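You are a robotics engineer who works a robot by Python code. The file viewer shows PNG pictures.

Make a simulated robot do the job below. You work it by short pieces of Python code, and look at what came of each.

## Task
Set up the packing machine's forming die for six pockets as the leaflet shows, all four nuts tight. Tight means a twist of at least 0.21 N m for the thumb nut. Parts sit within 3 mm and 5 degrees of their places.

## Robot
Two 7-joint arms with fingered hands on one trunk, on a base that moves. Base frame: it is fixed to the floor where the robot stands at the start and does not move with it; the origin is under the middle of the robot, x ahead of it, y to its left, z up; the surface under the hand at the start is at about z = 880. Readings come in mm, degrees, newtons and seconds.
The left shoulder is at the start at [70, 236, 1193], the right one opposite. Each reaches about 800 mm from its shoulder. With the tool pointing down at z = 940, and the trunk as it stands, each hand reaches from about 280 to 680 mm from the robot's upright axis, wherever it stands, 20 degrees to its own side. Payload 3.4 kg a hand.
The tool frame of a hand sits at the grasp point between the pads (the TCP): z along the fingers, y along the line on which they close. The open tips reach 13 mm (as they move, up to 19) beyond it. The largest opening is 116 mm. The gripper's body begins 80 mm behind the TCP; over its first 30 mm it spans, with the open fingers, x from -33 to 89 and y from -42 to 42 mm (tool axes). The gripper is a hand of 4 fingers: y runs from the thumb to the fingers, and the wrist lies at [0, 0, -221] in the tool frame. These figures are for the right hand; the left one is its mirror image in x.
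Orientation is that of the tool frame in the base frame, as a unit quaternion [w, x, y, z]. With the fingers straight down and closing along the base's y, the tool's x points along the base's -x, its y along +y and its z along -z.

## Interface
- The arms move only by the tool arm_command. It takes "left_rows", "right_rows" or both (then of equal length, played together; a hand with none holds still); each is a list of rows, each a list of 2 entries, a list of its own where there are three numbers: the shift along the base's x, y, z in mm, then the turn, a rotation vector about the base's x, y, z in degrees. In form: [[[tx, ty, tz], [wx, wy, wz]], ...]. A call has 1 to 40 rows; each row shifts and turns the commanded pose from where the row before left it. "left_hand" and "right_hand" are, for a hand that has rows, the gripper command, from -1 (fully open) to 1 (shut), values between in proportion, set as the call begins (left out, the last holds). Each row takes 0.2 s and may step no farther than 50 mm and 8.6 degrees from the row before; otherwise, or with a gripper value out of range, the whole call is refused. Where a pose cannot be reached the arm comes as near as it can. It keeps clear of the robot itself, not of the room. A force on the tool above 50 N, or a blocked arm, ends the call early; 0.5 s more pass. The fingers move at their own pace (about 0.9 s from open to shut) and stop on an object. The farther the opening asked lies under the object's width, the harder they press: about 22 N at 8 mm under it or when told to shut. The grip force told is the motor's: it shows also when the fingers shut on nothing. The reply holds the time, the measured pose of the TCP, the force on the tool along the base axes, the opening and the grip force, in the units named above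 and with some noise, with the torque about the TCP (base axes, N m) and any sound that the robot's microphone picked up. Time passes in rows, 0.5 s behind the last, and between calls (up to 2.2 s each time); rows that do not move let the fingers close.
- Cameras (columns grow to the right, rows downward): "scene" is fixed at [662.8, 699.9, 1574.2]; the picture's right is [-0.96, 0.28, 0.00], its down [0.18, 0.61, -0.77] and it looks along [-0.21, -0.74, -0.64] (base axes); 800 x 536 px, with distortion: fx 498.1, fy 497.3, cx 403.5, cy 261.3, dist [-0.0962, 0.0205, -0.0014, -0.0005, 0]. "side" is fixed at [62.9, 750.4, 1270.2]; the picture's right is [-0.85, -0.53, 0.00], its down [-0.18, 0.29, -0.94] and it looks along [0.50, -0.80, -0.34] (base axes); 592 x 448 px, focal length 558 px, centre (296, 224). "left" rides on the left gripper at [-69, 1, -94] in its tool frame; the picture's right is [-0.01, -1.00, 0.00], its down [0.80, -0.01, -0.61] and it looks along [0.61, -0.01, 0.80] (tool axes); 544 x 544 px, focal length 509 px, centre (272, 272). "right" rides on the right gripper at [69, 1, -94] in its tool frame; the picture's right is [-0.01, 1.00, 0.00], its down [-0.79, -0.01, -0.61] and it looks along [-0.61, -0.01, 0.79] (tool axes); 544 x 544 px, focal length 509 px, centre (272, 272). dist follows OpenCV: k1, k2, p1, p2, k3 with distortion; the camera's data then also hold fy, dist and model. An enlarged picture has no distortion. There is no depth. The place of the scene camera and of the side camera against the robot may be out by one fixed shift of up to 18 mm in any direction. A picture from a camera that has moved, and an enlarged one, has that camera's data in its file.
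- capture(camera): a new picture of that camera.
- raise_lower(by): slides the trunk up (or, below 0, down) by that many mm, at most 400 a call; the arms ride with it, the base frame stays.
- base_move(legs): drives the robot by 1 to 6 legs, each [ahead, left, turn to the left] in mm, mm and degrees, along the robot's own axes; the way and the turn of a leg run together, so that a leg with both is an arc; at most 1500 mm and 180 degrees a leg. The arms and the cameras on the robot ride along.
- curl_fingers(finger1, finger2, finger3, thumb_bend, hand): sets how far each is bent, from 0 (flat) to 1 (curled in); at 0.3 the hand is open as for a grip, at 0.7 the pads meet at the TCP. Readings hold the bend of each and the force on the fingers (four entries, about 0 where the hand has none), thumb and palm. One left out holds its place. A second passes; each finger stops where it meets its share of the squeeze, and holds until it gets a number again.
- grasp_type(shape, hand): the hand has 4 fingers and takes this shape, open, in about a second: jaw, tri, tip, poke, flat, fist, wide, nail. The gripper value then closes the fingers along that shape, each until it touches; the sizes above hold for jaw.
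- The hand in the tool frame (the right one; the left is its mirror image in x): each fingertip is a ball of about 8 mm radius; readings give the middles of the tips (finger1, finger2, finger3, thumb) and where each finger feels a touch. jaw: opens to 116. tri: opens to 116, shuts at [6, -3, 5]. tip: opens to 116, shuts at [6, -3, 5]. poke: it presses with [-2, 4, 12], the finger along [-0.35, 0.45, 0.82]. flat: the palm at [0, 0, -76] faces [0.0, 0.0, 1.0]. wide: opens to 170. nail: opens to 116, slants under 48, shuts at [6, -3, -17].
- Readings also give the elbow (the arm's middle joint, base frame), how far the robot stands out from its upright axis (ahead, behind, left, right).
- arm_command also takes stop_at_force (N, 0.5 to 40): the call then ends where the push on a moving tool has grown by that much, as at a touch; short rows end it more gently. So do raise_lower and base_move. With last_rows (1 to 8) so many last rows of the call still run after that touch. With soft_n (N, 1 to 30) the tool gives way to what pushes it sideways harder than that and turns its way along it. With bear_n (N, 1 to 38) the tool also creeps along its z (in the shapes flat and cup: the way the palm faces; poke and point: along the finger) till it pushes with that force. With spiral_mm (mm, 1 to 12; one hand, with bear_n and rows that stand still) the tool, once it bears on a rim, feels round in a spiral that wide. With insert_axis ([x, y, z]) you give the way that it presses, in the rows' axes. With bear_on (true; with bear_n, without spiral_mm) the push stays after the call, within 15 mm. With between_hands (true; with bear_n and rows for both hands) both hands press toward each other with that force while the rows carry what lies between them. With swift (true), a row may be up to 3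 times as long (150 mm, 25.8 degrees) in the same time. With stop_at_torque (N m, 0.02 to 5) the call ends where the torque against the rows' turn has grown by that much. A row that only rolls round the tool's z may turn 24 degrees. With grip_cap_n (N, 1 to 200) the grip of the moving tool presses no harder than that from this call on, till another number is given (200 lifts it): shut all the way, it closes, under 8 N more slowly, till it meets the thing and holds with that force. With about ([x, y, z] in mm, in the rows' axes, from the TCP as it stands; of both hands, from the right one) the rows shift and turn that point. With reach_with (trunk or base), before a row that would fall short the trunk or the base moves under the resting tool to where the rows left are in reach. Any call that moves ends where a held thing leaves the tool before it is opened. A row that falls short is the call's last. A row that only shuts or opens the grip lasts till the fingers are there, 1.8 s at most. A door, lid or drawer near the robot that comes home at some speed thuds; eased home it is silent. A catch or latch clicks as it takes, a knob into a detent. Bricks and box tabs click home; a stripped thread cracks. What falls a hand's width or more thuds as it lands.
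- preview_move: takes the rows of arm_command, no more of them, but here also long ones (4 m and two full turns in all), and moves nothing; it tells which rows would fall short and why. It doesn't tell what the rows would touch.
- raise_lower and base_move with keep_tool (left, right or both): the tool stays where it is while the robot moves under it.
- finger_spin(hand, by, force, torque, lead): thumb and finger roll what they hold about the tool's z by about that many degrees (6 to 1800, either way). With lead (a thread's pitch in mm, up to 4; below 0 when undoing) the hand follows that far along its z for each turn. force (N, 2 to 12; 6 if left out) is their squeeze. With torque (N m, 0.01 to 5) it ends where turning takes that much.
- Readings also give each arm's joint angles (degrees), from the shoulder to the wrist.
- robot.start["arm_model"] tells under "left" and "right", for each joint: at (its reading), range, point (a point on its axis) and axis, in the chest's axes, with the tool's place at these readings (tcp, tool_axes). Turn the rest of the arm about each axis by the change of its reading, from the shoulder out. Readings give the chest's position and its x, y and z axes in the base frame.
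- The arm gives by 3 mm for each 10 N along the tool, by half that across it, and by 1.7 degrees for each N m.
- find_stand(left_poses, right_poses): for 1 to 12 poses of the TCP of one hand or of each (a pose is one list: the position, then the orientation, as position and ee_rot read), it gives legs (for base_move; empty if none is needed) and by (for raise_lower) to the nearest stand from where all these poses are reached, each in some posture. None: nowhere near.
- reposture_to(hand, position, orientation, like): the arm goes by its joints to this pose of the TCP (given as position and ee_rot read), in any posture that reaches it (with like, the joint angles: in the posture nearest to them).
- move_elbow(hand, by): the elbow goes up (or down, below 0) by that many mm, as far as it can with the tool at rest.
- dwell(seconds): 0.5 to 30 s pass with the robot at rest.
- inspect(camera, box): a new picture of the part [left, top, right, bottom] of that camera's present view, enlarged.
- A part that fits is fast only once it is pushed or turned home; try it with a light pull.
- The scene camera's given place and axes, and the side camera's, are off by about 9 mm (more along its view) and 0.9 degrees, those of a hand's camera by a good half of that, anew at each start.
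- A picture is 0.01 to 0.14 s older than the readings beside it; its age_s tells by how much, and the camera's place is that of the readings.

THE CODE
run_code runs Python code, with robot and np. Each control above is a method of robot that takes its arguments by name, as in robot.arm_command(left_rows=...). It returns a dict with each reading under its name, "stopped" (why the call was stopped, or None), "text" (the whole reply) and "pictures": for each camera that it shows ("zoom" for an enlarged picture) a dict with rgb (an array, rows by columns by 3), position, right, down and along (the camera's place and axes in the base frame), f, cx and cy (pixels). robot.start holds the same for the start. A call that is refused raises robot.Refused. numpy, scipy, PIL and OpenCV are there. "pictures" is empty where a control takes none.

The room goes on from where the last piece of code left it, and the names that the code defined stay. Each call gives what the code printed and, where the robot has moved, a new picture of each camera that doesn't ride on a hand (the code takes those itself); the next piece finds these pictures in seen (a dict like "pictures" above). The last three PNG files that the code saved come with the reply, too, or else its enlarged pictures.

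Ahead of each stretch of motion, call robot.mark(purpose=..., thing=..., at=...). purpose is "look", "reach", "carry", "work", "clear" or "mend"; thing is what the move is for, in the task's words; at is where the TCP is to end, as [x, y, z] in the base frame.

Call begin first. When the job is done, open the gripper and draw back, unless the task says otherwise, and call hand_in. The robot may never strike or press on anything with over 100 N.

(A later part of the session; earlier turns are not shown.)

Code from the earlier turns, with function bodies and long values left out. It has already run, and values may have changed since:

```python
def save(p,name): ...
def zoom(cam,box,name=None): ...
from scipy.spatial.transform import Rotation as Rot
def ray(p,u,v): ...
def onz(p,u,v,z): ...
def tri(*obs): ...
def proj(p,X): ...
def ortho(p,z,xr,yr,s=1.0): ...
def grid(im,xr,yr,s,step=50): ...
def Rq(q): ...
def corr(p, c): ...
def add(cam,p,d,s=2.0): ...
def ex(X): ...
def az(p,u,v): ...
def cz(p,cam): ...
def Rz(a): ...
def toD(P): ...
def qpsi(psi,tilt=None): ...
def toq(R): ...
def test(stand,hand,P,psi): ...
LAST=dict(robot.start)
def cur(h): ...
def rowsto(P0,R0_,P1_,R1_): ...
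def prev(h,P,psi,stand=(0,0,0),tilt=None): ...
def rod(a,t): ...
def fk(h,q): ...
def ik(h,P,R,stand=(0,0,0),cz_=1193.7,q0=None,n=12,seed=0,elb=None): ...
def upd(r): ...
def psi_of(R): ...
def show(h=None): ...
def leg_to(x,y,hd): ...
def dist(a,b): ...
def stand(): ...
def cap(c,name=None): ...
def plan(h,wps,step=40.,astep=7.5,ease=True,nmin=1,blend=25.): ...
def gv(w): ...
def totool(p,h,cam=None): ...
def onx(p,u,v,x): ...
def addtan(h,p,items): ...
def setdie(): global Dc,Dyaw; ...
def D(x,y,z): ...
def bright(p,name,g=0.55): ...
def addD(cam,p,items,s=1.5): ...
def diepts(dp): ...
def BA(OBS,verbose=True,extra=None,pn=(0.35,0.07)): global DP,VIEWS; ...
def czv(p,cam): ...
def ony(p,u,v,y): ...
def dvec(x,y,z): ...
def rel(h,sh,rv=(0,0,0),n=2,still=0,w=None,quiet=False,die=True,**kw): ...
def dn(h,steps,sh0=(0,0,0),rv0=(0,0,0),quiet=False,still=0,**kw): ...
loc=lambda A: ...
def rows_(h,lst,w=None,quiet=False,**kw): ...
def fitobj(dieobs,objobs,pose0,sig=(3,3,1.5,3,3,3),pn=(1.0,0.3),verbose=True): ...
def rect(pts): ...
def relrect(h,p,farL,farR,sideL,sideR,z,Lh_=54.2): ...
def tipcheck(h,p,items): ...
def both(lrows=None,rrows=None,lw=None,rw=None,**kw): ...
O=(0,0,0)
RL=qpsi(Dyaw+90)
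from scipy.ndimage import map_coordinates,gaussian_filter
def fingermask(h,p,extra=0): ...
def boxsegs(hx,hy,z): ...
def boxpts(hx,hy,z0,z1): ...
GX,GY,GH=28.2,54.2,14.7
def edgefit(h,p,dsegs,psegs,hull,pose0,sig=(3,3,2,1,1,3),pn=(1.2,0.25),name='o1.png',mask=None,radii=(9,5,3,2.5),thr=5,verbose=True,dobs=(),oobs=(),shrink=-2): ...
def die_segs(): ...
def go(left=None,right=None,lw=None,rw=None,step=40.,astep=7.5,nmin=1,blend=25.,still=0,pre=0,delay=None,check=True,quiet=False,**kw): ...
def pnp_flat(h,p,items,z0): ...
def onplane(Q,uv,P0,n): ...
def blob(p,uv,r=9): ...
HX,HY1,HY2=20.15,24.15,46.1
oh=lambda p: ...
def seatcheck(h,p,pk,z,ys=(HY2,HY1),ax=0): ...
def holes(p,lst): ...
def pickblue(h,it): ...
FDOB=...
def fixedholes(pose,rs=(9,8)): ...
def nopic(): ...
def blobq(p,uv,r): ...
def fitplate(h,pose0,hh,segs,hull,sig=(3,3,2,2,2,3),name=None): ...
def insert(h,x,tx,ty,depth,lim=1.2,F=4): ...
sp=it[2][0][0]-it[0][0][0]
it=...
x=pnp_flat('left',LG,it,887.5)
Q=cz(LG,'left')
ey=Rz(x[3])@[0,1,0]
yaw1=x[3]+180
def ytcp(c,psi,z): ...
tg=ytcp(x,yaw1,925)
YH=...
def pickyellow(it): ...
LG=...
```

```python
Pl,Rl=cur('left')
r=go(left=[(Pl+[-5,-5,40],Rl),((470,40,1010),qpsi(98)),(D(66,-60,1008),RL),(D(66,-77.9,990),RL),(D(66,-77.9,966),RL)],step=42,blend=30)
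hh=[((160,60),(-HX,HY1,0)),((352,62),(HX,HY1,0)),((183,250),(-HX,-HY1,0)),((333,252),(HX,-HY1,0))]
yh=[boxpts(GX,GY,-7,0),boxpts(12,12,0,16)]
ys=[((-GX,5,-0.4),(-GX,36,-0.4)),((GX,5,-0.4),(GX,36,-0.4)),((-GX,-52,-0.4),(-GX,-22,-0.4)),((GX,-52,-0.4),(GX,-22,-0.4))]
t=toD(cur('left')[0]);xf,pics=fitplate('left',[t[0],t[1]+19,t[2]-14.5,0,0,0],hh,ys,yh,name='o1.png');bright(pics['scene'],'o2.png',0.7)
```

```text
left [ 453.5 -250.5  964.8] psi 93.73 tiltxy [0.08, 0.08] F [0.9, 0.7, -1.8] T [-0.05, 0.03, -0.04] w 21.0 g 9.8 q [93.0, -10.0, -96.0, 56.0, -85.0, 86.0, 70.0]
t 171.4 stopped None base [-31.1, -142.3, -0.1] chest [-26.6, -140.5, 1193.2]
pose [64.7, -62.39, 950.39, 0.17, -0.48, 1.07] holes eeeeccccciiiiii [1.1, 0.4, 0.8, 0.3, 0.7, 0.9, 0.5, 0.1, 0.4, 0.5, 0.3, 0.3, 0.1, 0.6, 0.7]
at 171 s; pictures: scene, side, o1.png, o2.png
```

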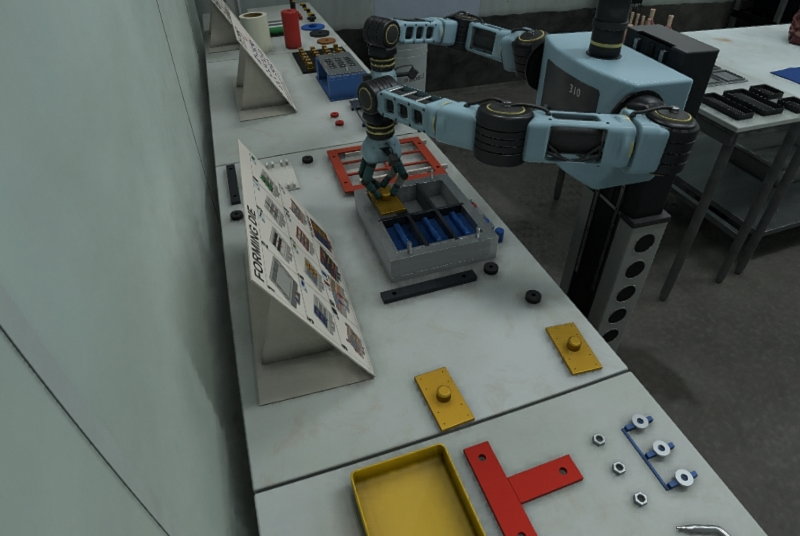

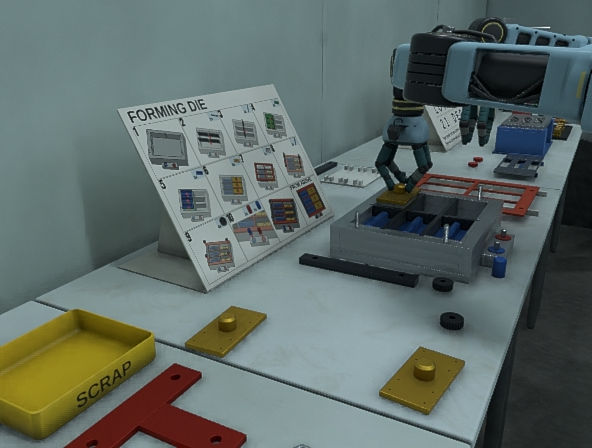

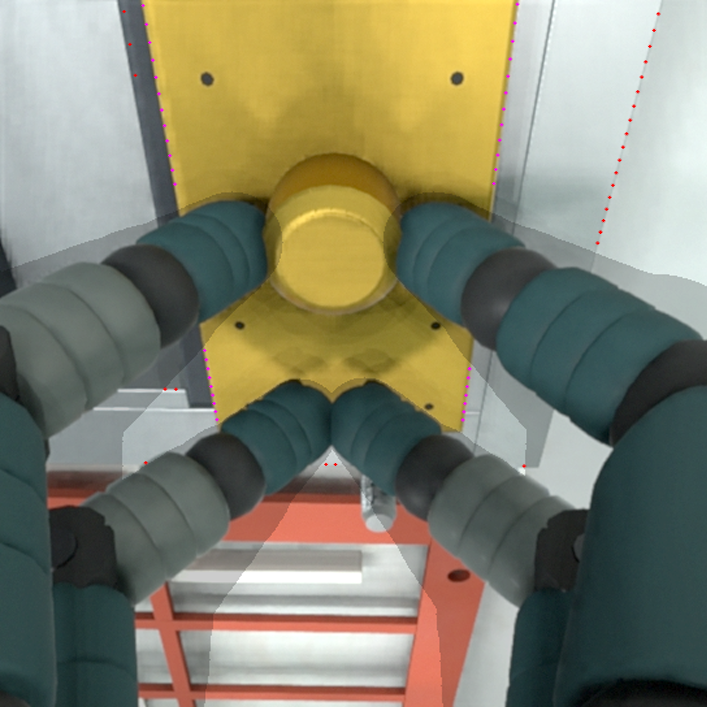

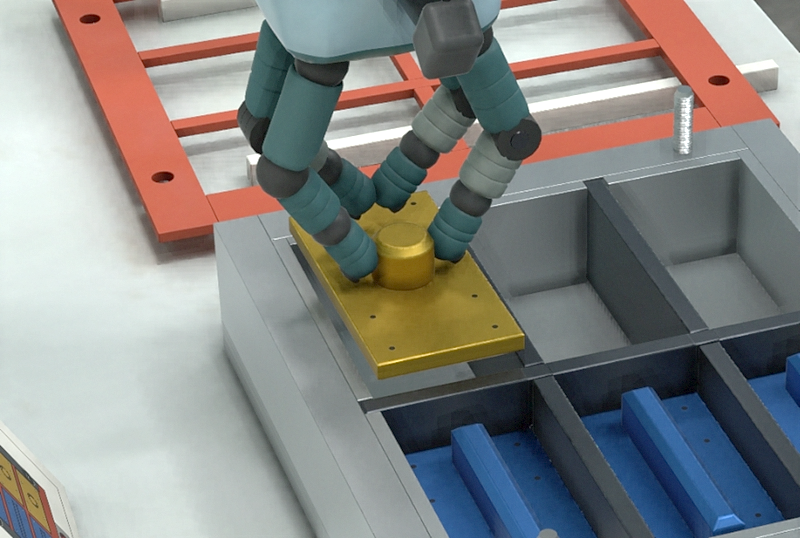

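```python
FDOB+=[('scene',pics['scene'],uv,e) for uv,e in [((215,225),'ox,-oy'),((685,89),'-sx,-sy,zs'),((583,181),'-s+w/2,-b-t'),((357,401),'a+t,-w/2'),((364,413),'a+t,w/2'),((742,159),'-a,-b')]]
xf,pics=fitplate('left',xf[:6],hh,ys,yh)
def ycorr(x,tx,ty): return tx-x[0]-19*np.radians(x[5]),ty-x[1]
dx,dy=ycorr(xf,66.25,-58.9)
r=rows_('left',[(dx/2,dy/2,-(xf[2]-947.8)/2,0,0,-xf[5]/2)]*2)
xf,pics=fitplate('left',[66.2,-58.9,947.8,0,0,0],hh,ys,yh)
r=insert('left',xf,66.25-19*np.radians(xf[5]),-58.9,xf[2]-931,F=3)
bright(cap('left'),'o1.png',0.8)
```

```text
pose [64.69, -62.36, 950.37, 0.16, -0.47, 1.05] holes eeeecccciiiiii [1.0, 0.4, 0.7, 0.3, 0.8, 1.0, 0.2, 0.4, 0.4, 0.2, 0.3, 0.1, 0.7, 0.6]
moved(die) [2.19, 3.07, -2.7] rot [0.08, 0.08, -0.97] TCP(die) [ 66.7 -77.2 962.1]
left [ 455.5 -247.3  962.1] psi 92.75 tiltxy [-0.0, 0.16] F [0.0, -0.3, -0.8] T [-0.01, -0.04, 0.01] w 21.0 g 10.8 q [93.0, -10.0, -96.0, 57.0, -85.0, 86.0, 70.0]
t 172.3 stopped None base [-31.1, -142.3, -0.1] chest [-26.4, -140.7, 1193.1]
tips [[-18.5, 17.4, 4.1], [19.0, 7.1, -0.3], [18.7, -5.8, -0.2], [-19.1, -16.7, 3.6]] ff [9.1, 0.0, 0.0, 0.0, 9.0, 0.1]
pose [67.33, -59.28, 946.71, 0.2, -0.45, 0.12] holes eeeeccccciiiiii [1.3, 0.6, 1.0, 0.4, 0.9, 1.1, 0.6, 0.4, 0.8, 0.4, 0.1, 0.6, 0.7, 0.5, 0.7]
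corr -1.12 0.38 -0.12
moved(die) [-2.51, -0.05, -12.8] rot [0.08, -0.08, -0.0] TCP(die) [ 64.2 -77.2 949.3]
left [ 453.  -247.5  949.3] psi 92.75 tiltxy [0.08, 0.24] F [0.8, -1.0, 0.1] T [0.0, -0.01, -0.04] w 21.0 g 10.3 q [91.0, -10.0, -97.0, 58.0, -86.0, 85.0, 70.0]
t 174.6 stopped stopped in row 8 (left hand): the force on the tool changed by as much as was asked; the commanded pose now lies on the row's line, as far along as the tool got base [-31.1, -142.3, -0.1] chest [-26.4, -141.0, 1193.1]
["stopped in row 8 (left hand): the force on the tool changed by as much as was asked; the commanded pose now lies on the row's line, as far along as the tool got"]
at 175 s; pictures: scene, side, none.png, o1.png
```

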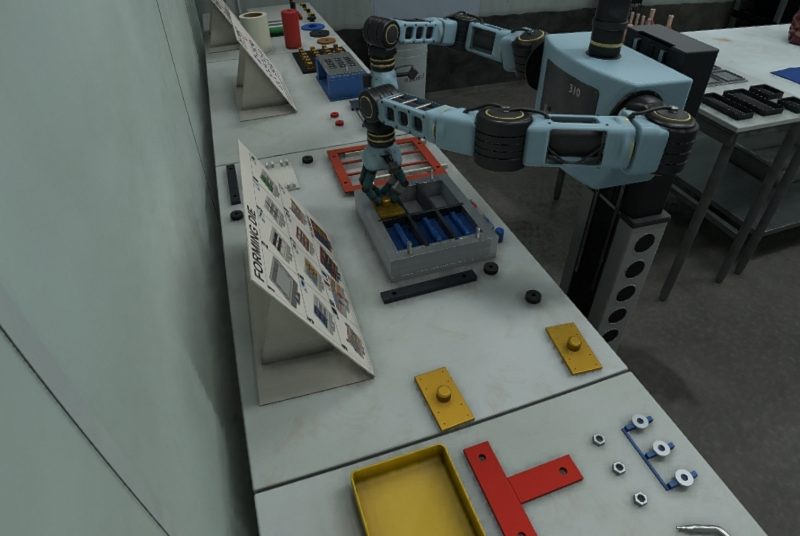

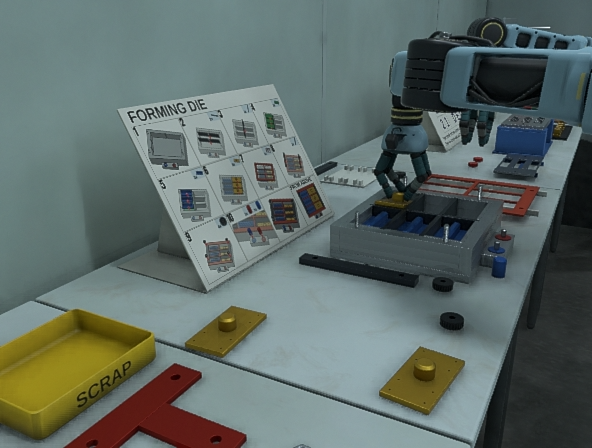

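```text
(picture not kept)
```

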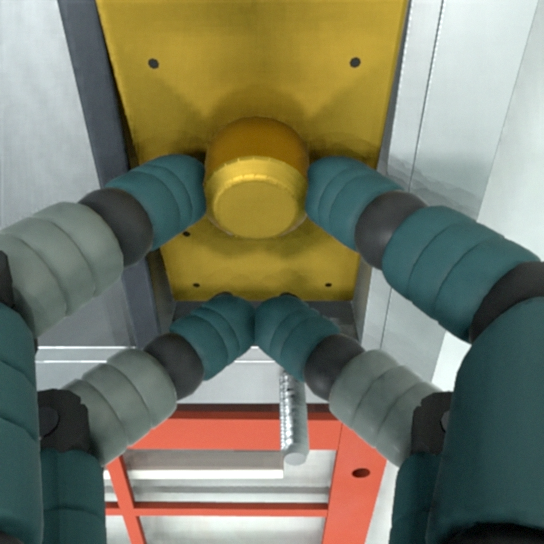

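```python
LG=cap('left');hh2=[((154,63),(-HX,HY1,0)),((355,62),(HX,HY1,0)),((196,285),(-HX,-HY2,0)),((328,285),(HX,-HY2,0))]
xf,pics=fitplate('left',[66,-58.5,935,10,0,0],hh2,ys,yh,sig=(3,3,4,10,3,3))
bright(zoom('scene',[360,185,430,232]),'o2.png',0.7)
Rr=Rot.from_rotvec(np.radians(xf[3:6])).as_matrix();print([xf[:3]+Rr@np.array(e) for e in [(GX,GY,-7),(-GX,GY,-7),(GX,-GY,-7),(-GX,-GY,-7),(GX,-GY,0)]])
```

```text
pose [66.14, -57.04, 934.85, 12.87, -0.21, 0.18] holes eeeecccc [0.7, 3.4, 0.5, 1.0, 0.8, 0.4, 1.1, 0.7]
[array([ 94.2,  -2.6, 940.2]), array([ 37.8,  -2.7, 940. ]), array([  94.5, -108.2,  916.1]), array([  38.1, -108.4,  915.8]), array([  94.5, -109.8,  922.9])]
at 175 s; pictures: none.png, o2.png
```

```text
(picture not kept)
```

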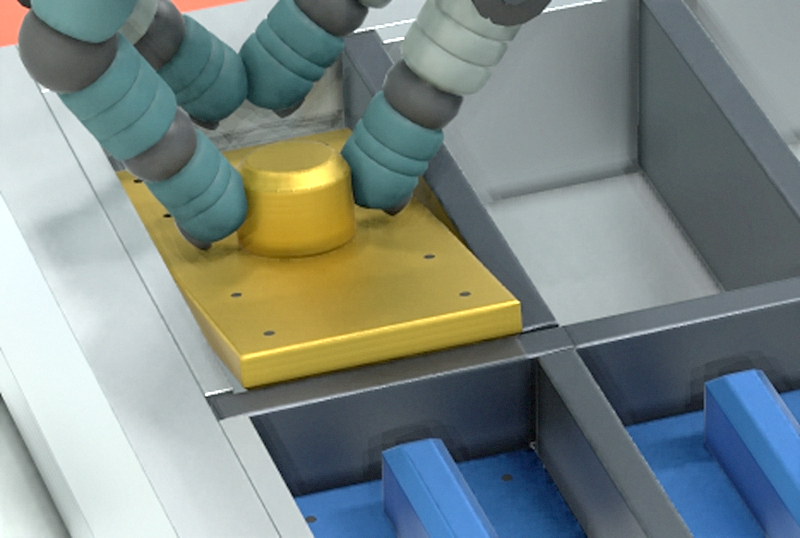

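```python
robot.mark(purpose='mend',thing='yellow insert',at=list(map(float,D(65,-79,946))))
r=rows_('left',[(0.2,-1.2,0.3),(0,-1.1,0),(0,0,-1.5),(0,0,-2.3)],stop_at_force=3)
xf,pics=fitplate('left',[66,-59,931,12,0,0],hh2,ys,yh,sig=(3,3,4,10,3,3))
bright(zoom('scene',[360,185,430,232]),'o2.png',0.7)
Rr=Rot.from_rotvec(np.radians(xf[3:6])).as_matrix();print([xf[:3]+Rr@np.array(e) for e in [(GX,GY,-7),(-GX,GY,-7),(GX,-GY,-7),(-GX,-GY,-7),(GX,-GY,0)]])
```

```text
moved(die) [0.06, -0.61, -3.4] rot [-0.08, 0.08, 0.0] TCP(die) [ 64.2 -77.8 945.9]
left [ 453.1 -248.1  945.9] psi 92.75 tiltxy [-0.0, 0.16] F [-0.7, -0.4, -1.5] T [-0.04, -0.01, 0.03] w 21.0 g 10.4 q [91.0, -10.0, -97.0, 57.0, -86.0, 85.0, 70.0]
t 176.5 stopped None base [-31.1, -142.3, -0.1] chest [-26.4, -140.7, 1193.1]
tips [[-18.5, 17.4, 4.1], [19.0, 7.1, -0.3], [18.7, -5.8, -0.2], [-18.9, -18.3, 3.7]] ff [9.3, 0.0, 0.0, 0.0, 9.1, 0.0]
pose [65.98, -60.05, 928.9, 8.48, -0.1, 0.39] holes eeeecccccciii [1.0, 0.7, 3.2, 1.3, 0.6, 0.9, 3.6, 1.0, 1.5, 7.1, 1.2, 2.4, 1.9]
[array([ 93.8,  -5.2, 930. ]), array([ 37.4,  -5.6, 929.9]), array([  94.6, -112.4,  914. ]), array([  38.2, -112.8,  913.9]), array([  94.6, -113.5,  921. ])]
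at 177 s; pictures: scene, side, none.png, o2.png
```

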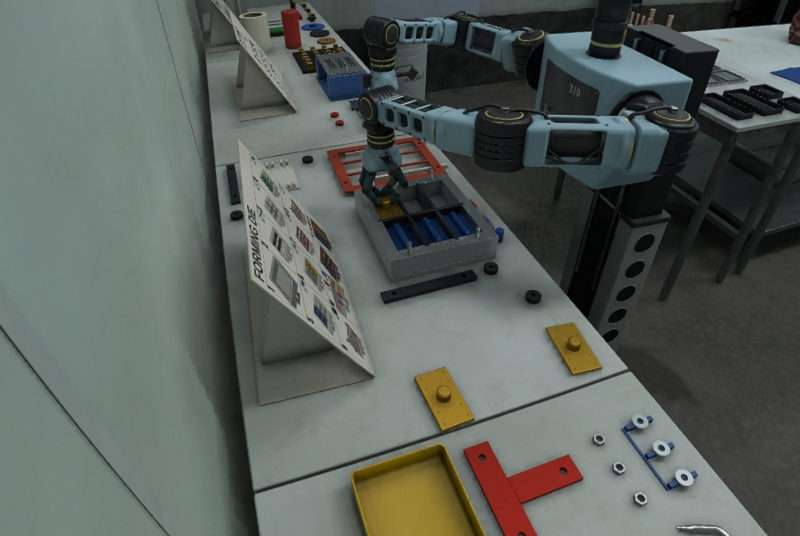

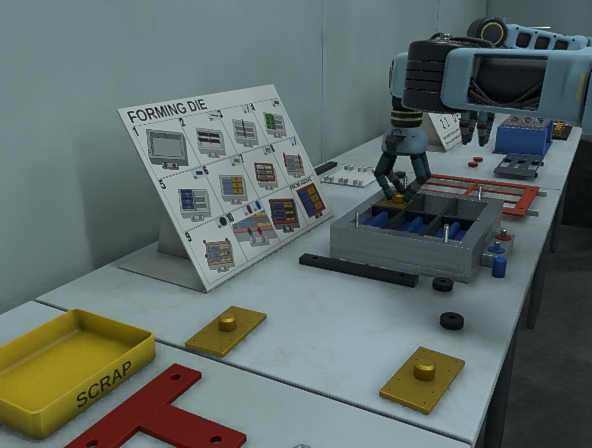

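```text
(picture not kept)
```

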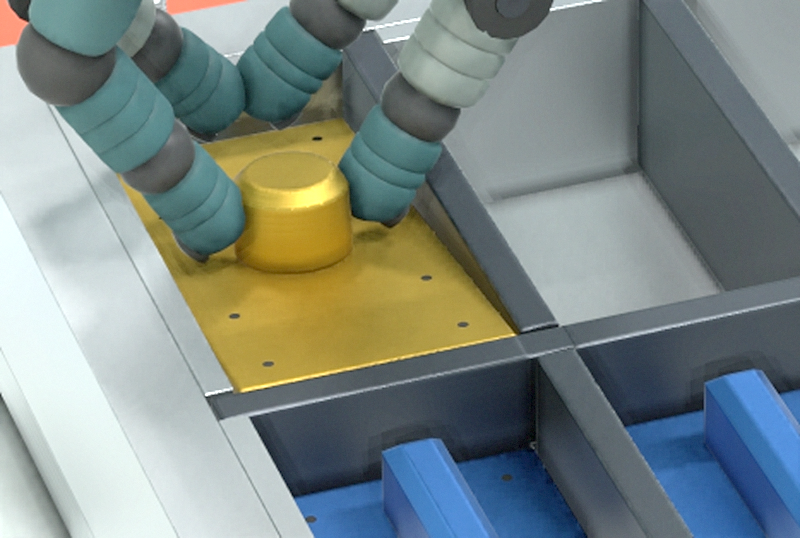

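```python
robot.mark(purpose='clear',thing='yellow insert',at=list(map(float,D(66,-78,1000))))
r=rows_('left',[(0,0,0)],w=27)
LG=cap('left');bright(LG,'o1.png',0.7);it=seatcheck('left',LG,'BR',902.1,ys=(HY1,-HY1))
```

```text
moved(die) [1.82, 1.89, 0.3] rot [0.08, -0.08, -0.0] TCP(die) [ 66.1 -75.9 946.2]
left [ 454.8 -246.1  946.2] psi 92.75 tiltxy [0.08, 0.24] F [-0.1, 0.7, -0.4] T [0.02, 0.0, -0.02] w 28.0 g 0.0 q [91.0, -10.0, -97.0, 57.0, -86.0, 85.0, 70.0]
t 177.7 stopped None base [-31.1, -142.3, -0.1] chest [-26.6, -140.6, 1193.2]
tips [[-19.4, 21.3, 3.8], [18.3, 19.8, 4.1], [18.9, -19.7, 4.1], [-19.3, -20.8, 4.3]] ff [0.0, 0.0, 0.0, 0.0, 0.0, 0.0]
[182.  34.] [178.6  28.3]; [199. 200.] [195.9 196.1]; [339.  33.] [336.6  28.7]; [327. 200.] [318.7 196.7];
at 178 s; pictures: scene, side, o1.png
```

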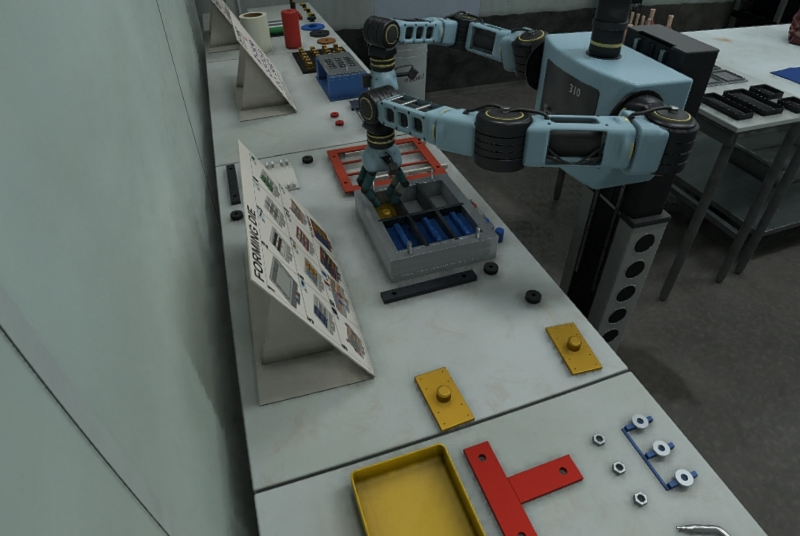

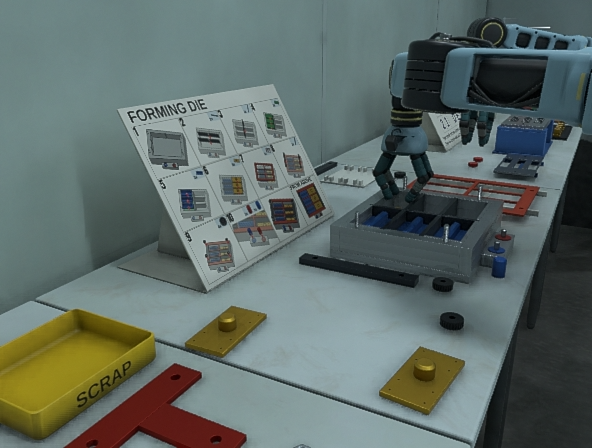

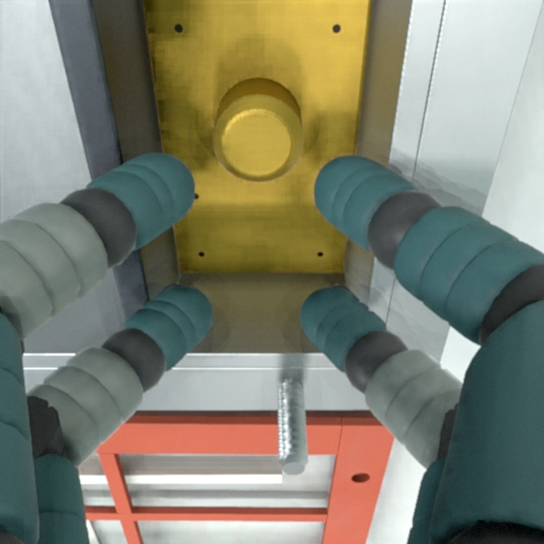

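```python
robot.mark(purpose='reach',thing='yellow insert',at=list(map(float,ytcp((485,267.5),95.5,903))))
Pl,Rl=cur('left');Ry=qpsi(95.5);tg=ytcp((485,267.5),95.5,925)
r=go(left=[(Pl+[0,0,55],Rl),((465,60,1000),Ry),(tg+[0,-15,35],Ry),(tg+[0,0,15],Ry),(tg,Ry)],step=45,blend=30)
def autoholes(h,p,c,yaw,z,sel):
    Q=cz(p,h);out=[]
    for e in sel:
        uv=proj(Q,np.array([c[0],c[1],z])+Rz(yaw-90)@np.array(e))[0]
        a=gaussian_filter(np.asarray(p['rgb']).astype(float).sum(2),1.2);u,v=int(uv[0]),int(uv[1]);v0=max(v-14,0);w=a[v0:v+15,u-12:u+13];j,i=np.unravel_index(w.argmin(),w.shape)
        out.append((blob(p,(u-12+i,v0+j),7),e))
    print([np.round(o[0]).tolist() for o in out]);return out
LG=cap('left');it=autoholes('left',LG,(485,267.5),95.5,887.3,[e for uv,e in YH]);bright(LG,'o1.png',0.8)
x=pnp_flat('left',LG,it,887.3)
```

```text
left [485.  248.4 925.1] psi 95.11 tiltxy [0.08, -0.08] F [-0.8, 0.0, 0.4] T [-0.03, -0.01, -0.01] w 28.0 g 0.0 q [89.0, 63.0, -97.0, 83.0, -89.0, 82.0, 26.0]
t 182.0 stopped None base [-31.1, -142.3, -0.1] chest [-27.7, -139.0, 1193.9]
[[176.0, 26.0], [341.0, 26.0], [191.0, 200.0], [334.0, 199.0], [201.0, 261.0], [324.0, 260.0]]
centre [484.8 268.1 889.6] yaw 6.1 rel [ -0.2  19.7 -35.5] tool [-19.7  -1.5  35.5] res 4.7
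at 182 s; pictures: scene, side, o1.png
```

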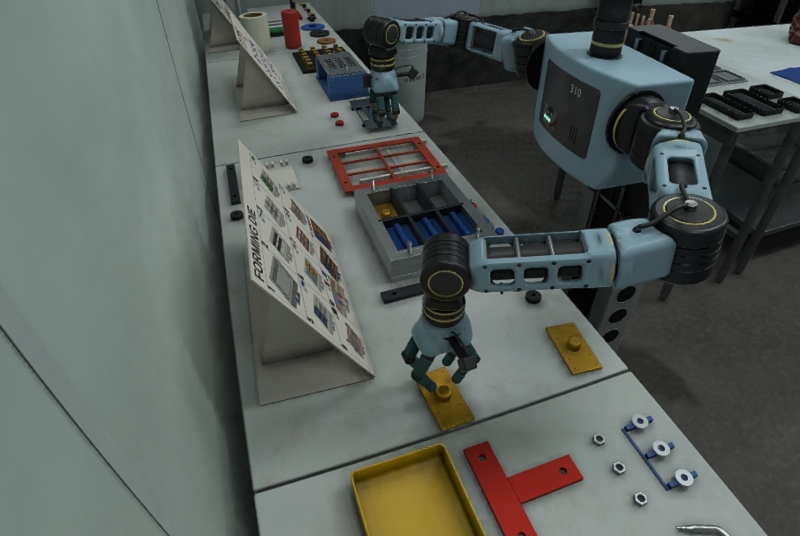

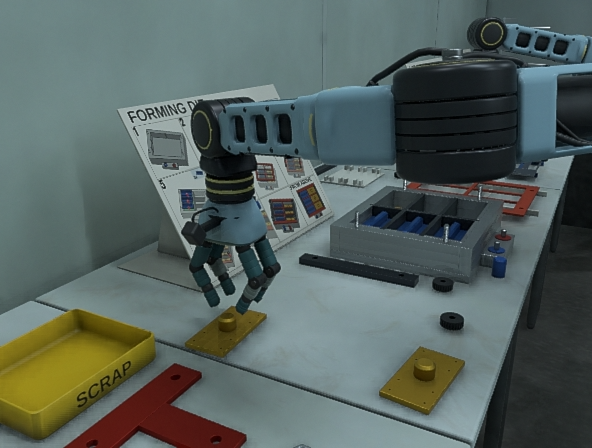

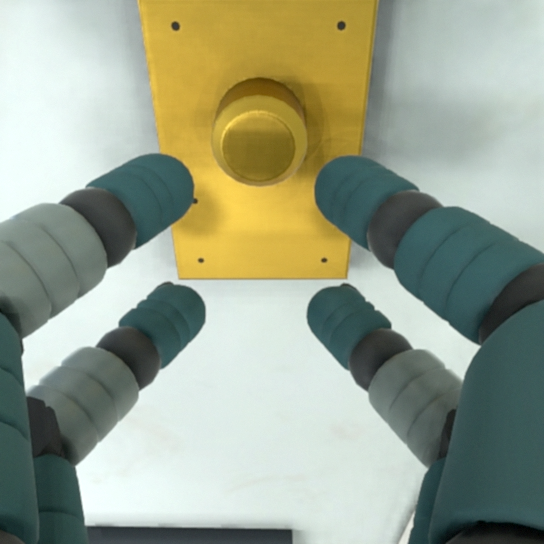

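```python
pickyellow([it[i] for i in(0,1,4,5)])
assert min(LAST['left_finger forces'][0],LAST['left_finger forces'][4])>3
robot.mark(purpose='carry',thing='yellow insert',at=list(map(float,D(0,-78,946))))
Pl,Rl=cur('left')
r=go(left=[(Pl+[0,0,35],Rl),((440,90,1010),RL),(D(2,-60,1010),RL),(D(0.2,-77.5,990),RL),(D(0.2,-77.5,966),RL)],step=42,blend=30)
def yholes():
    P,R=cur('left');c=P+R@np.array([-19,0,0.]);p=cap('left')
    return autoholes('left',p,c,psi_of(R),P[2]-14.5,[(-HX,HY1,0),(HX,HY1,0)])+holes(p,[((183,250),(-HX,-HY1,0)),((333,252),(HX,-HY1,0))])
hh=yholes()
t=toD(cur('left')[0]);xf,pics=fitplate('left',[t[0],t[1]+19,t[2]-14.5,0,0,0],hh,ys,yh,name='o1.png')
```

```text
centre [484.8 267.8 889.2] yaw 6.01 rel [ -0.2  19.4 -35.9] tool [-19.4  -1.5  35.8] res 0.6
[  1.8   0.5 -20.3] 0.9076745657970662
left [488.2 248.8 904.9] psi 96.16 tiltxy [-0.15, -0.17] F [0.1, 0.0, -0.2] T [0.0, 0.0, 0.01] w 39.2 g 0.0 q [87.0, 62.0, -97.0, 82.0, -90.0, 80.0, 26.0]
t 183.0 stopped None base [-31.1, -142.3, -0.1] chest [-27.7, -138.9, 1193.9]
  tips [[-18.3, 26.9, 3.6], [19.1, 27.2, 4.9], [18.9, -26.2, 5.7], [-18.8, -26.0, 3.1]] ff [0.0, 0.1, 0.1, 0.0, 0.0, 0.1]
left [488.2 248.7 904.5] psi 96.16 tiltxy [-0.15, -0.17] F [0.1, 0.8, 0.2] T [0.01, 0.02, 0.04] w 19.0 g 10.0 q [87.0, 62.0, -97.0, 82.0, -90.0, 80.0, 26.0]
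t 184.2 stopped None base [-31.1, -142.3, -0.1] chest [-27.6, -138.9, 1193.9]
  tips [[-19.3, 17.3, 4.3], [19.3, 5.3, -0.5], [18.5, -6.2, 0.1], [-19.0, -17.2, 3.7]] ff [8.0, 0.1, 0.0, 0.0, 8.3, 0.0]
left [ 391.1 -253.2  966.3] psi 93.65 tiltxy [0.32, 0.17] F [0.2, 0.0, -0.9] T [-0.02, -0.02, 0.03] w 18.3 g 10.1 q [95.0, -5.0, -96.0, 76.0, -84.0, 85.0, 84.0]
t 188.6 stopped None base [-31.1, -142.3, -0.1] chest [-27.8, -141.3, 1191.1]
[[159.0, 48.0], [349.0, 51.0]]
pose [1.19, -58.97, 949.52, -0.6, -1.01, 0.11] holes eeeecccccciiiiii [0.7, 0.9, 0.5, 0.9, 1.4, 1.2, 0.8, 0.7, 0.5, 0.2, 0.5, 0.5, 0.8, 0.8, 1.4, 1.2]
at 189 s; pictures: scene, side, o1.png
```

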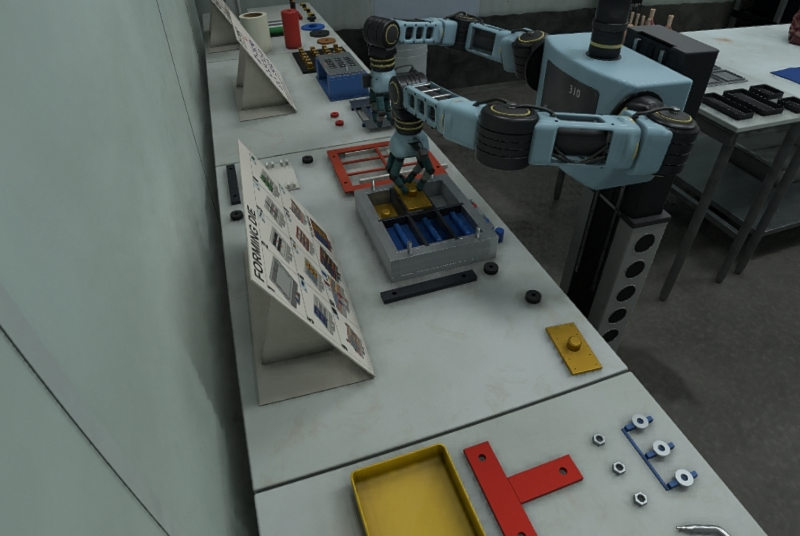

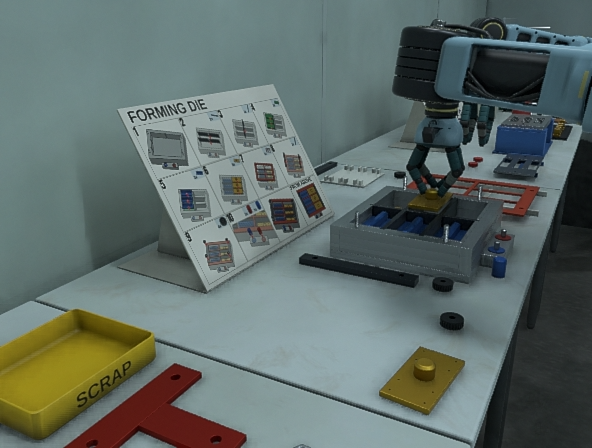

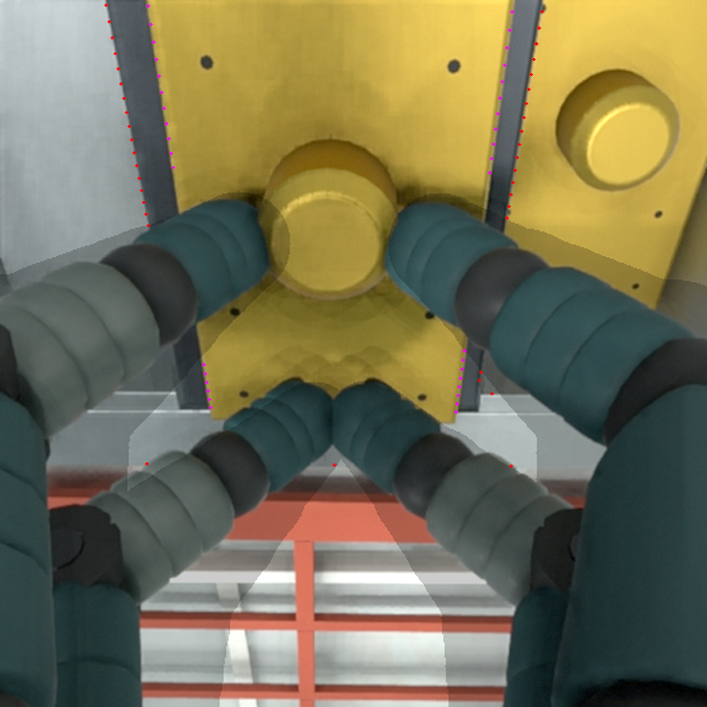

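```python
hh=hh[:2]+[((188,303),(-HX,-HY2,0)),((325,305),(HX,-HY2,0))]
xf,pics=fitplate('left',xf[:6],hh,ys,yh)
dx,dy=ycorr(xf,0.2,-59.2)
r=rows_('left',[(dx/2,dy/2,-(xf[2]-947.3)/2,0,0,-xf[5]/2)]*2)
xf,pics=fitplate('left',[0.2,-59.2,947.3,xf[3],xf[4],0],hh,ys,yh)
if abs(xf[0]-0.2)<0.8 and abs(xf[1]+59.2)<0.8:
    r=insert('left',xf,0.2-19*np.radians(xf[5]),-59.2,xf[2]-929.5,F=2.5)
    bright(cap('left'),'o1.png',0.8)
```

```text
pose [1.07, -59.18, 949.45, -0.77, -0.92, 0.12] holes eeeecccccciiiiii [0.8, 1.2, 1.8, 1.4, 1.4, 1.3, 1.1, 0.7, 0.7, 0.4, 0.5, 0.3, 1.1, 1.1, 0.9, 0.8]
moved(die) [-2.97, 0.58, -2.6] rot [0.0, 0.0, 0.0] TCP(die) [ -0.9 -78.5 963.7]
left [ 388.1 -252.8  963.7] psi 93.65 tiltxy [0.32, 0.17] F [-0.6, -0.5, -1.6] T [-0.04, -0.04, 0.0] w 18.3 g 10.3 q [95.0, -5.0, -96.0, 77.0, -85.0, 85.0, 85.0]
t 189.3 stopped None base [-31.1, -142.3, -0.1] chest [-27.8, -141.2, 1191.1]
tips [[-19.3, 17.3, 4.3], [19.1, 5.4, 0.9], [18.6, -5.6, 1.1], [-19.7, -16.8, 4.0]] ff [8.1, 0.0, 0.2, 0.0, 8.1, 0.0]
pose [-0.51, -57.79, 947.51, -0.92, -0.94, 0.09] holes eeeecccccciiiiii [0.7, 1.0, 1.6, 1.4, 1.2, 1.2, 1.3, 0.6, 0.5, 0.8, 0.1, 0.3, 1.3, 1.1, 0.9, 1.0]
at 189 s; pictures: scene, side, none.png
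```

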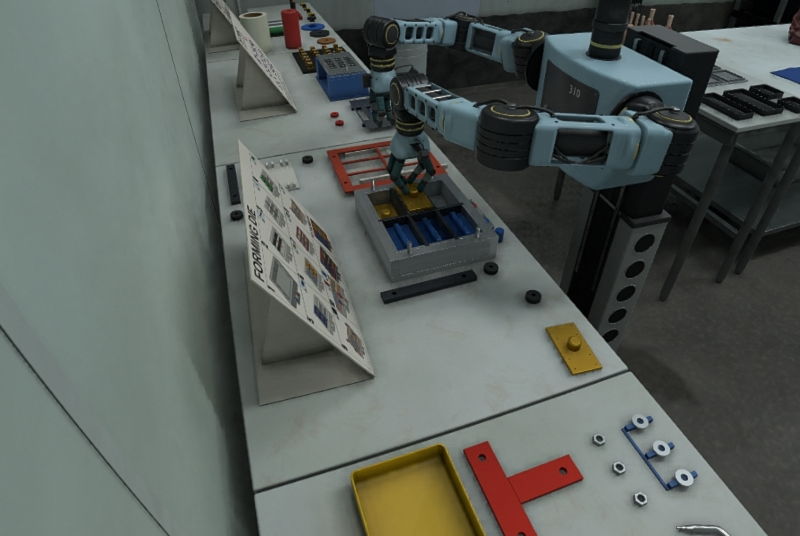

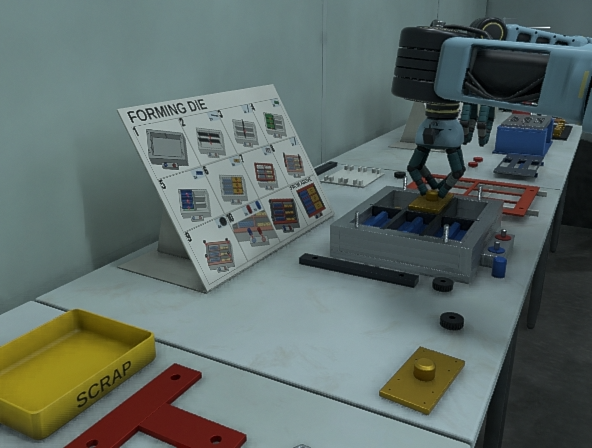

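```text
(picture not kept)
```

```python
r=rows_('left',[(0.35,-0.7,-0.3)],quiet=True)
xf,pics=fitplate('left',[0.2,-59.2,947.3,xf[3],xf[4],0],hh,ys,yh)
if abs(xf[0]-0.2)<0.6 and abs(xf[1]+59.1)<0.6:
    r=dn('left',[1,1.5,1.5,2,3,4.4,4.4],stop_at_force=2.5)
    bright(cap('left'),'o1.png',0.8)
```

```text
pose [-0.15, -58.32, 947.31, -1.06, -0.92, 0.11] holes eeeecccccciiiiii [0.8, 0.9, 1.7, 1.4, 1.3, 1.2, 1.4, 0.7, 0.6, 0.8, 0.7, 0.5, 1.4, 1.5, 1.0, 1.3]
at 190 s; pictures: scene, side, none.png
```

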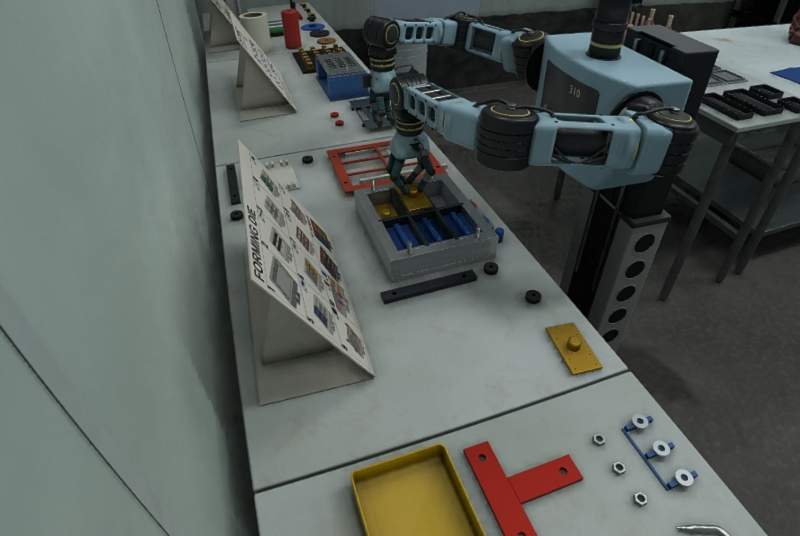

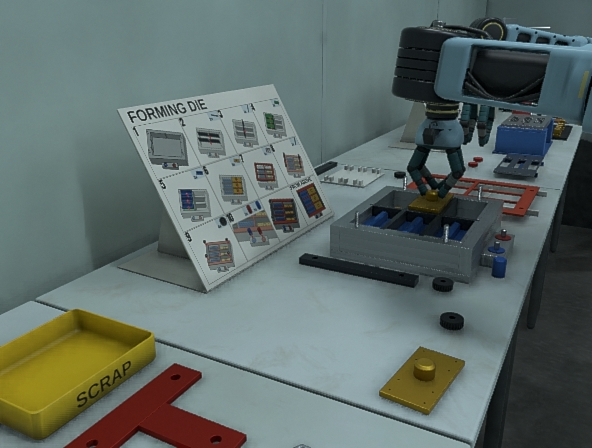

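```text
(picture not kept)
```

```python
r=dn('left',[0.2,1,2,2.3],sh0=(0.25,-0.75,0),stop_at_force=2.5,quiet=True)
p=cap('left');mv=[np.round(np.array(blob(p,uv,9))-uv,1).tolist() for uv,e in hh];print(mv,LAST['stopped'])
if max(abs(m[1]) for m in mv)<3 and not LAST['stopped']:
    r=dn('left',[3,5,4.3],stop_at_force=3)
bright(cap('left'),'o1.png',0.8)
```

```text
[[2.5, 2.2], [-1.4, 2.7], [6.2, 8.0], [-6.5, 8.3]] None
at 191 s; pictures: scene, side, o1.png
```

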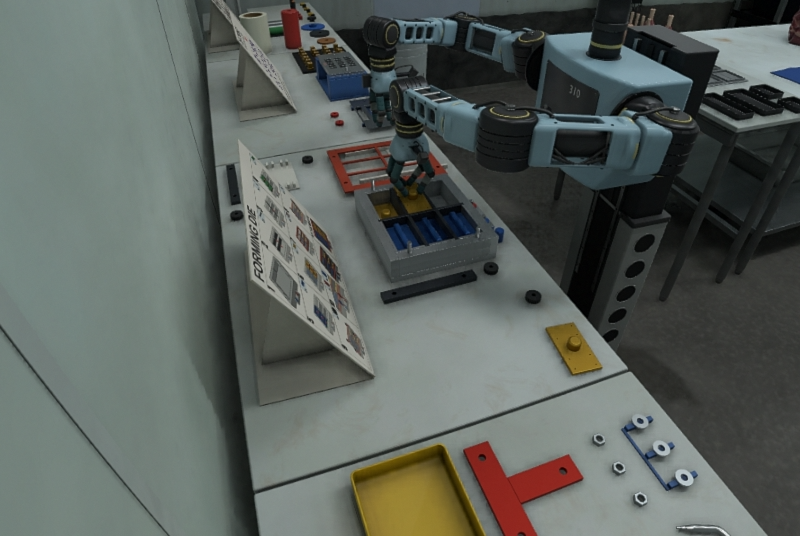

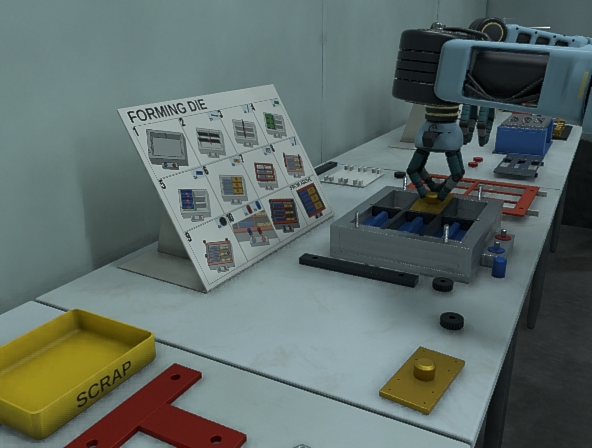

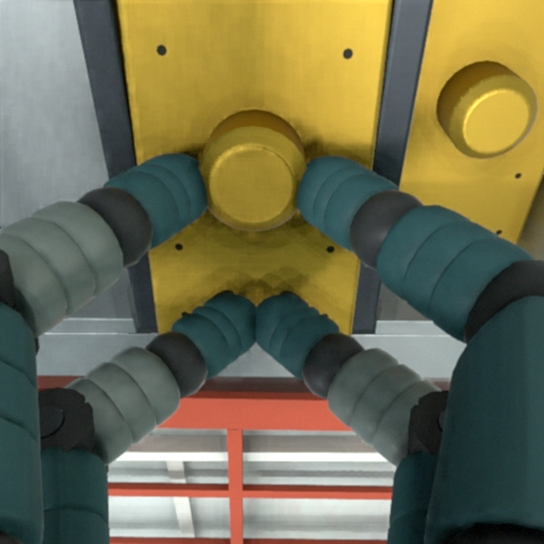

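```python
hh2=[((161,50),(-HX,HY1,0)),((348,54),(HX,HY1,0)),((179,247),(-HX,-HY1,0)),((330,249),(HX,-HY1,0))]
xf,pics=fitplate('left',[0,-60,942,-4,-1,0],hh2,ys,yh,sig=(3,3,4,10,3,3))
Rr=Rot.from_rotvec(np.radians(xf[3:6])).as_matrix();cn=[xf[:3]+Rr@np.array(e) for e in [(GX,GY,-7),(-GX,GY,-7),(GX,-GY,-7),(-GX,-GY,-7),(GX,GY,0)]];print(cn)
robot.mark(purpose='mend',thing='yellow insert',at=list(map(float,D(0,-78,946))))
sy=np.clip(-113.0-(cn[2][1]+cn[3][1])/2,0.6,2.0);print(sy)
r=rows_('left',[(0.2-xf[0],sy,0),(0,0,0),(0,0,-1.5),(0,0,-2)],stop_at_force=3,quiet=True)
p=cap('left');mv=[np.round(np.array(blob(p,uv,9))-uv,1).tolist() for uv,e in hh2];print(mv,LAST['stopped']);show('left');bright(p,'o1.png',0.8);bright(zoom('scene',[380,180,450,227]),'o2.png',0.7)
```

```text
pose [0.1, -59.87, 941.34, -5.55, -0.26, -0.31] holes eeeeccccciiiiii [1.0, 0.6, 0.8, 0.7, 1.2, 1.2, 0.7, 0.4, 0.6, 0.5, 0.3, 0.6, 0.7, 0.9, 1.2]
[array([ 28.6,  -6.7, 929.3]), array([-27.8,  -6.5, 929. ]), array([  28. , -114.6,  939.8]), array([ -28.4, -114.3,  939.5]), array([ 28.6,  -6.1, 936.2])]
1.490628853697629
[[-0.9, -1.3], [0.9, -2.5], [1.6, -4.7], [1.0, -4.7]] None
left [ 388.2 -251.1  954.5] psi 93.65 tiltxy [0.07, 0.25] F [-0.2, -0.4, -2.1] T [-0.03, -0.01, 0.0] w 18.3 g 10.2 q [94.0, -5.0, -97.0, 77.0, -85.0, 84.0, 85.0]
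t 192.3 stopped None base [-31.1, -142.4, -0.1] chest [-27.8, -141.3, 1191.1]
at 192 s; pictures: scene, side, none.png, o1.png, o2.png
```

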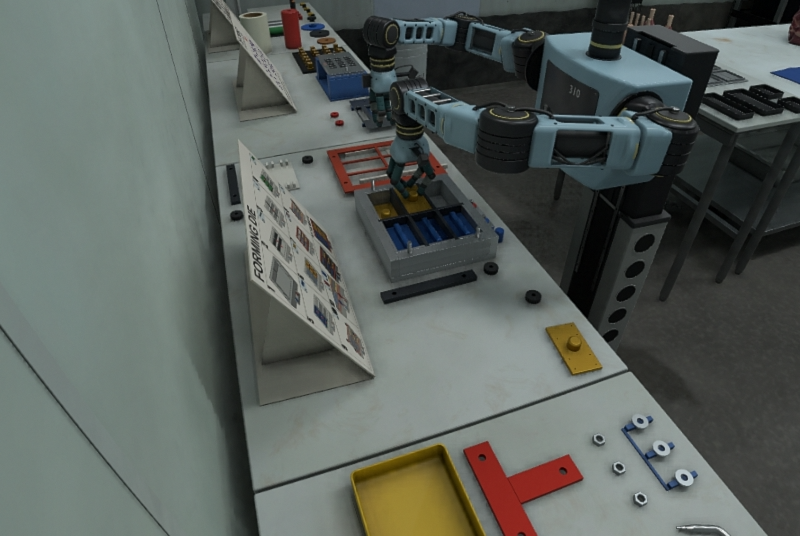

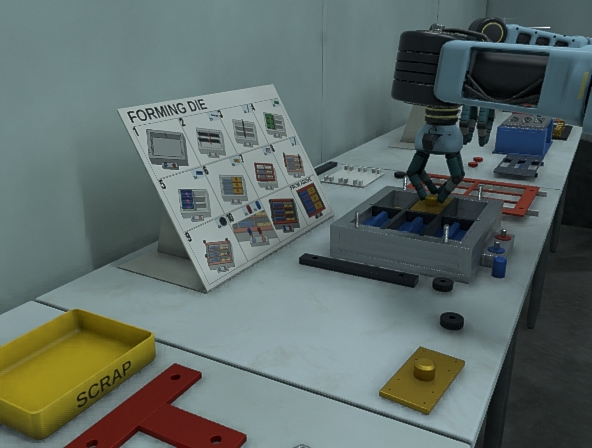

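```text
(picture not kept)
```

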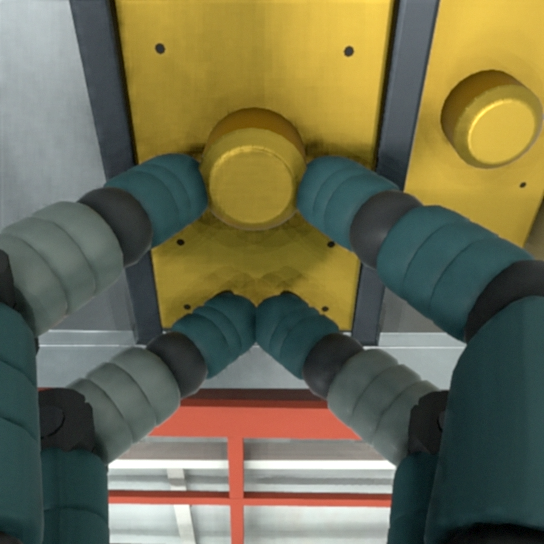

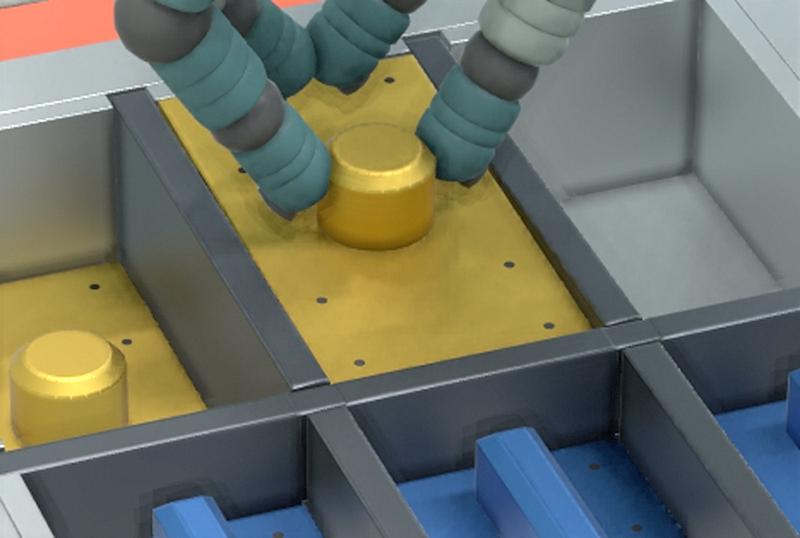

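```python
r=dn('left',[3,3.5,2.3],stop_at_force=3,quiet=True);print(LAST['stopped'])
robot.mark(purpose='clear',thing='yellow insert',at=list(map(float,D(0,-78,1000))))
r=rows_('left',[(0,0,0)],w=27,quiet=True)
LG=cap('left');bright(LG,'o1.png',0.7);it=seatcheck('left',LG,'MR',902.1,ys=(HY1,-HY2))
Pl,Rl=cur('left');Ry=qpsi(86.5);tg=ytcp((229.5,235.3),86.5,925)
wl=[(Pl+[0,0,55],Rl),((350,20,1000),Ry),((265,195,965),Ry),(tg+[3,0,15],Ry),(tg,Ry)]
print(robot.preview_move(left_rows=plan('left',wl+[(tg+[0,0,-22],Ry)],45))['text'])
```

```text
None
[175.  28.] [174.5  24.2]; [196. 254.] [196.4 252.6]; [334.  30.] [333.6  25.8]; [316. 255.] [315.8 253.4]; 
left hand would fall short: row 14 (row 14: joint 4 at its end (1 is at the shoulder); short by 10.0 mm and 0.0 degrees; the last pose is in reach with the trunk moved by 50.0 mm; with reach_with the robot looks for a place from which the rows are in reach)
left fingertips at the last pose, as now bent (base frame): [[208.0, 236.0, 897.0], [206.0, 198.0, 896.0], [248.0, 195.0, 896.0], [250.0, 233.0, 897.0]]
at 195 s; pictures: scene, side, o1.png
```

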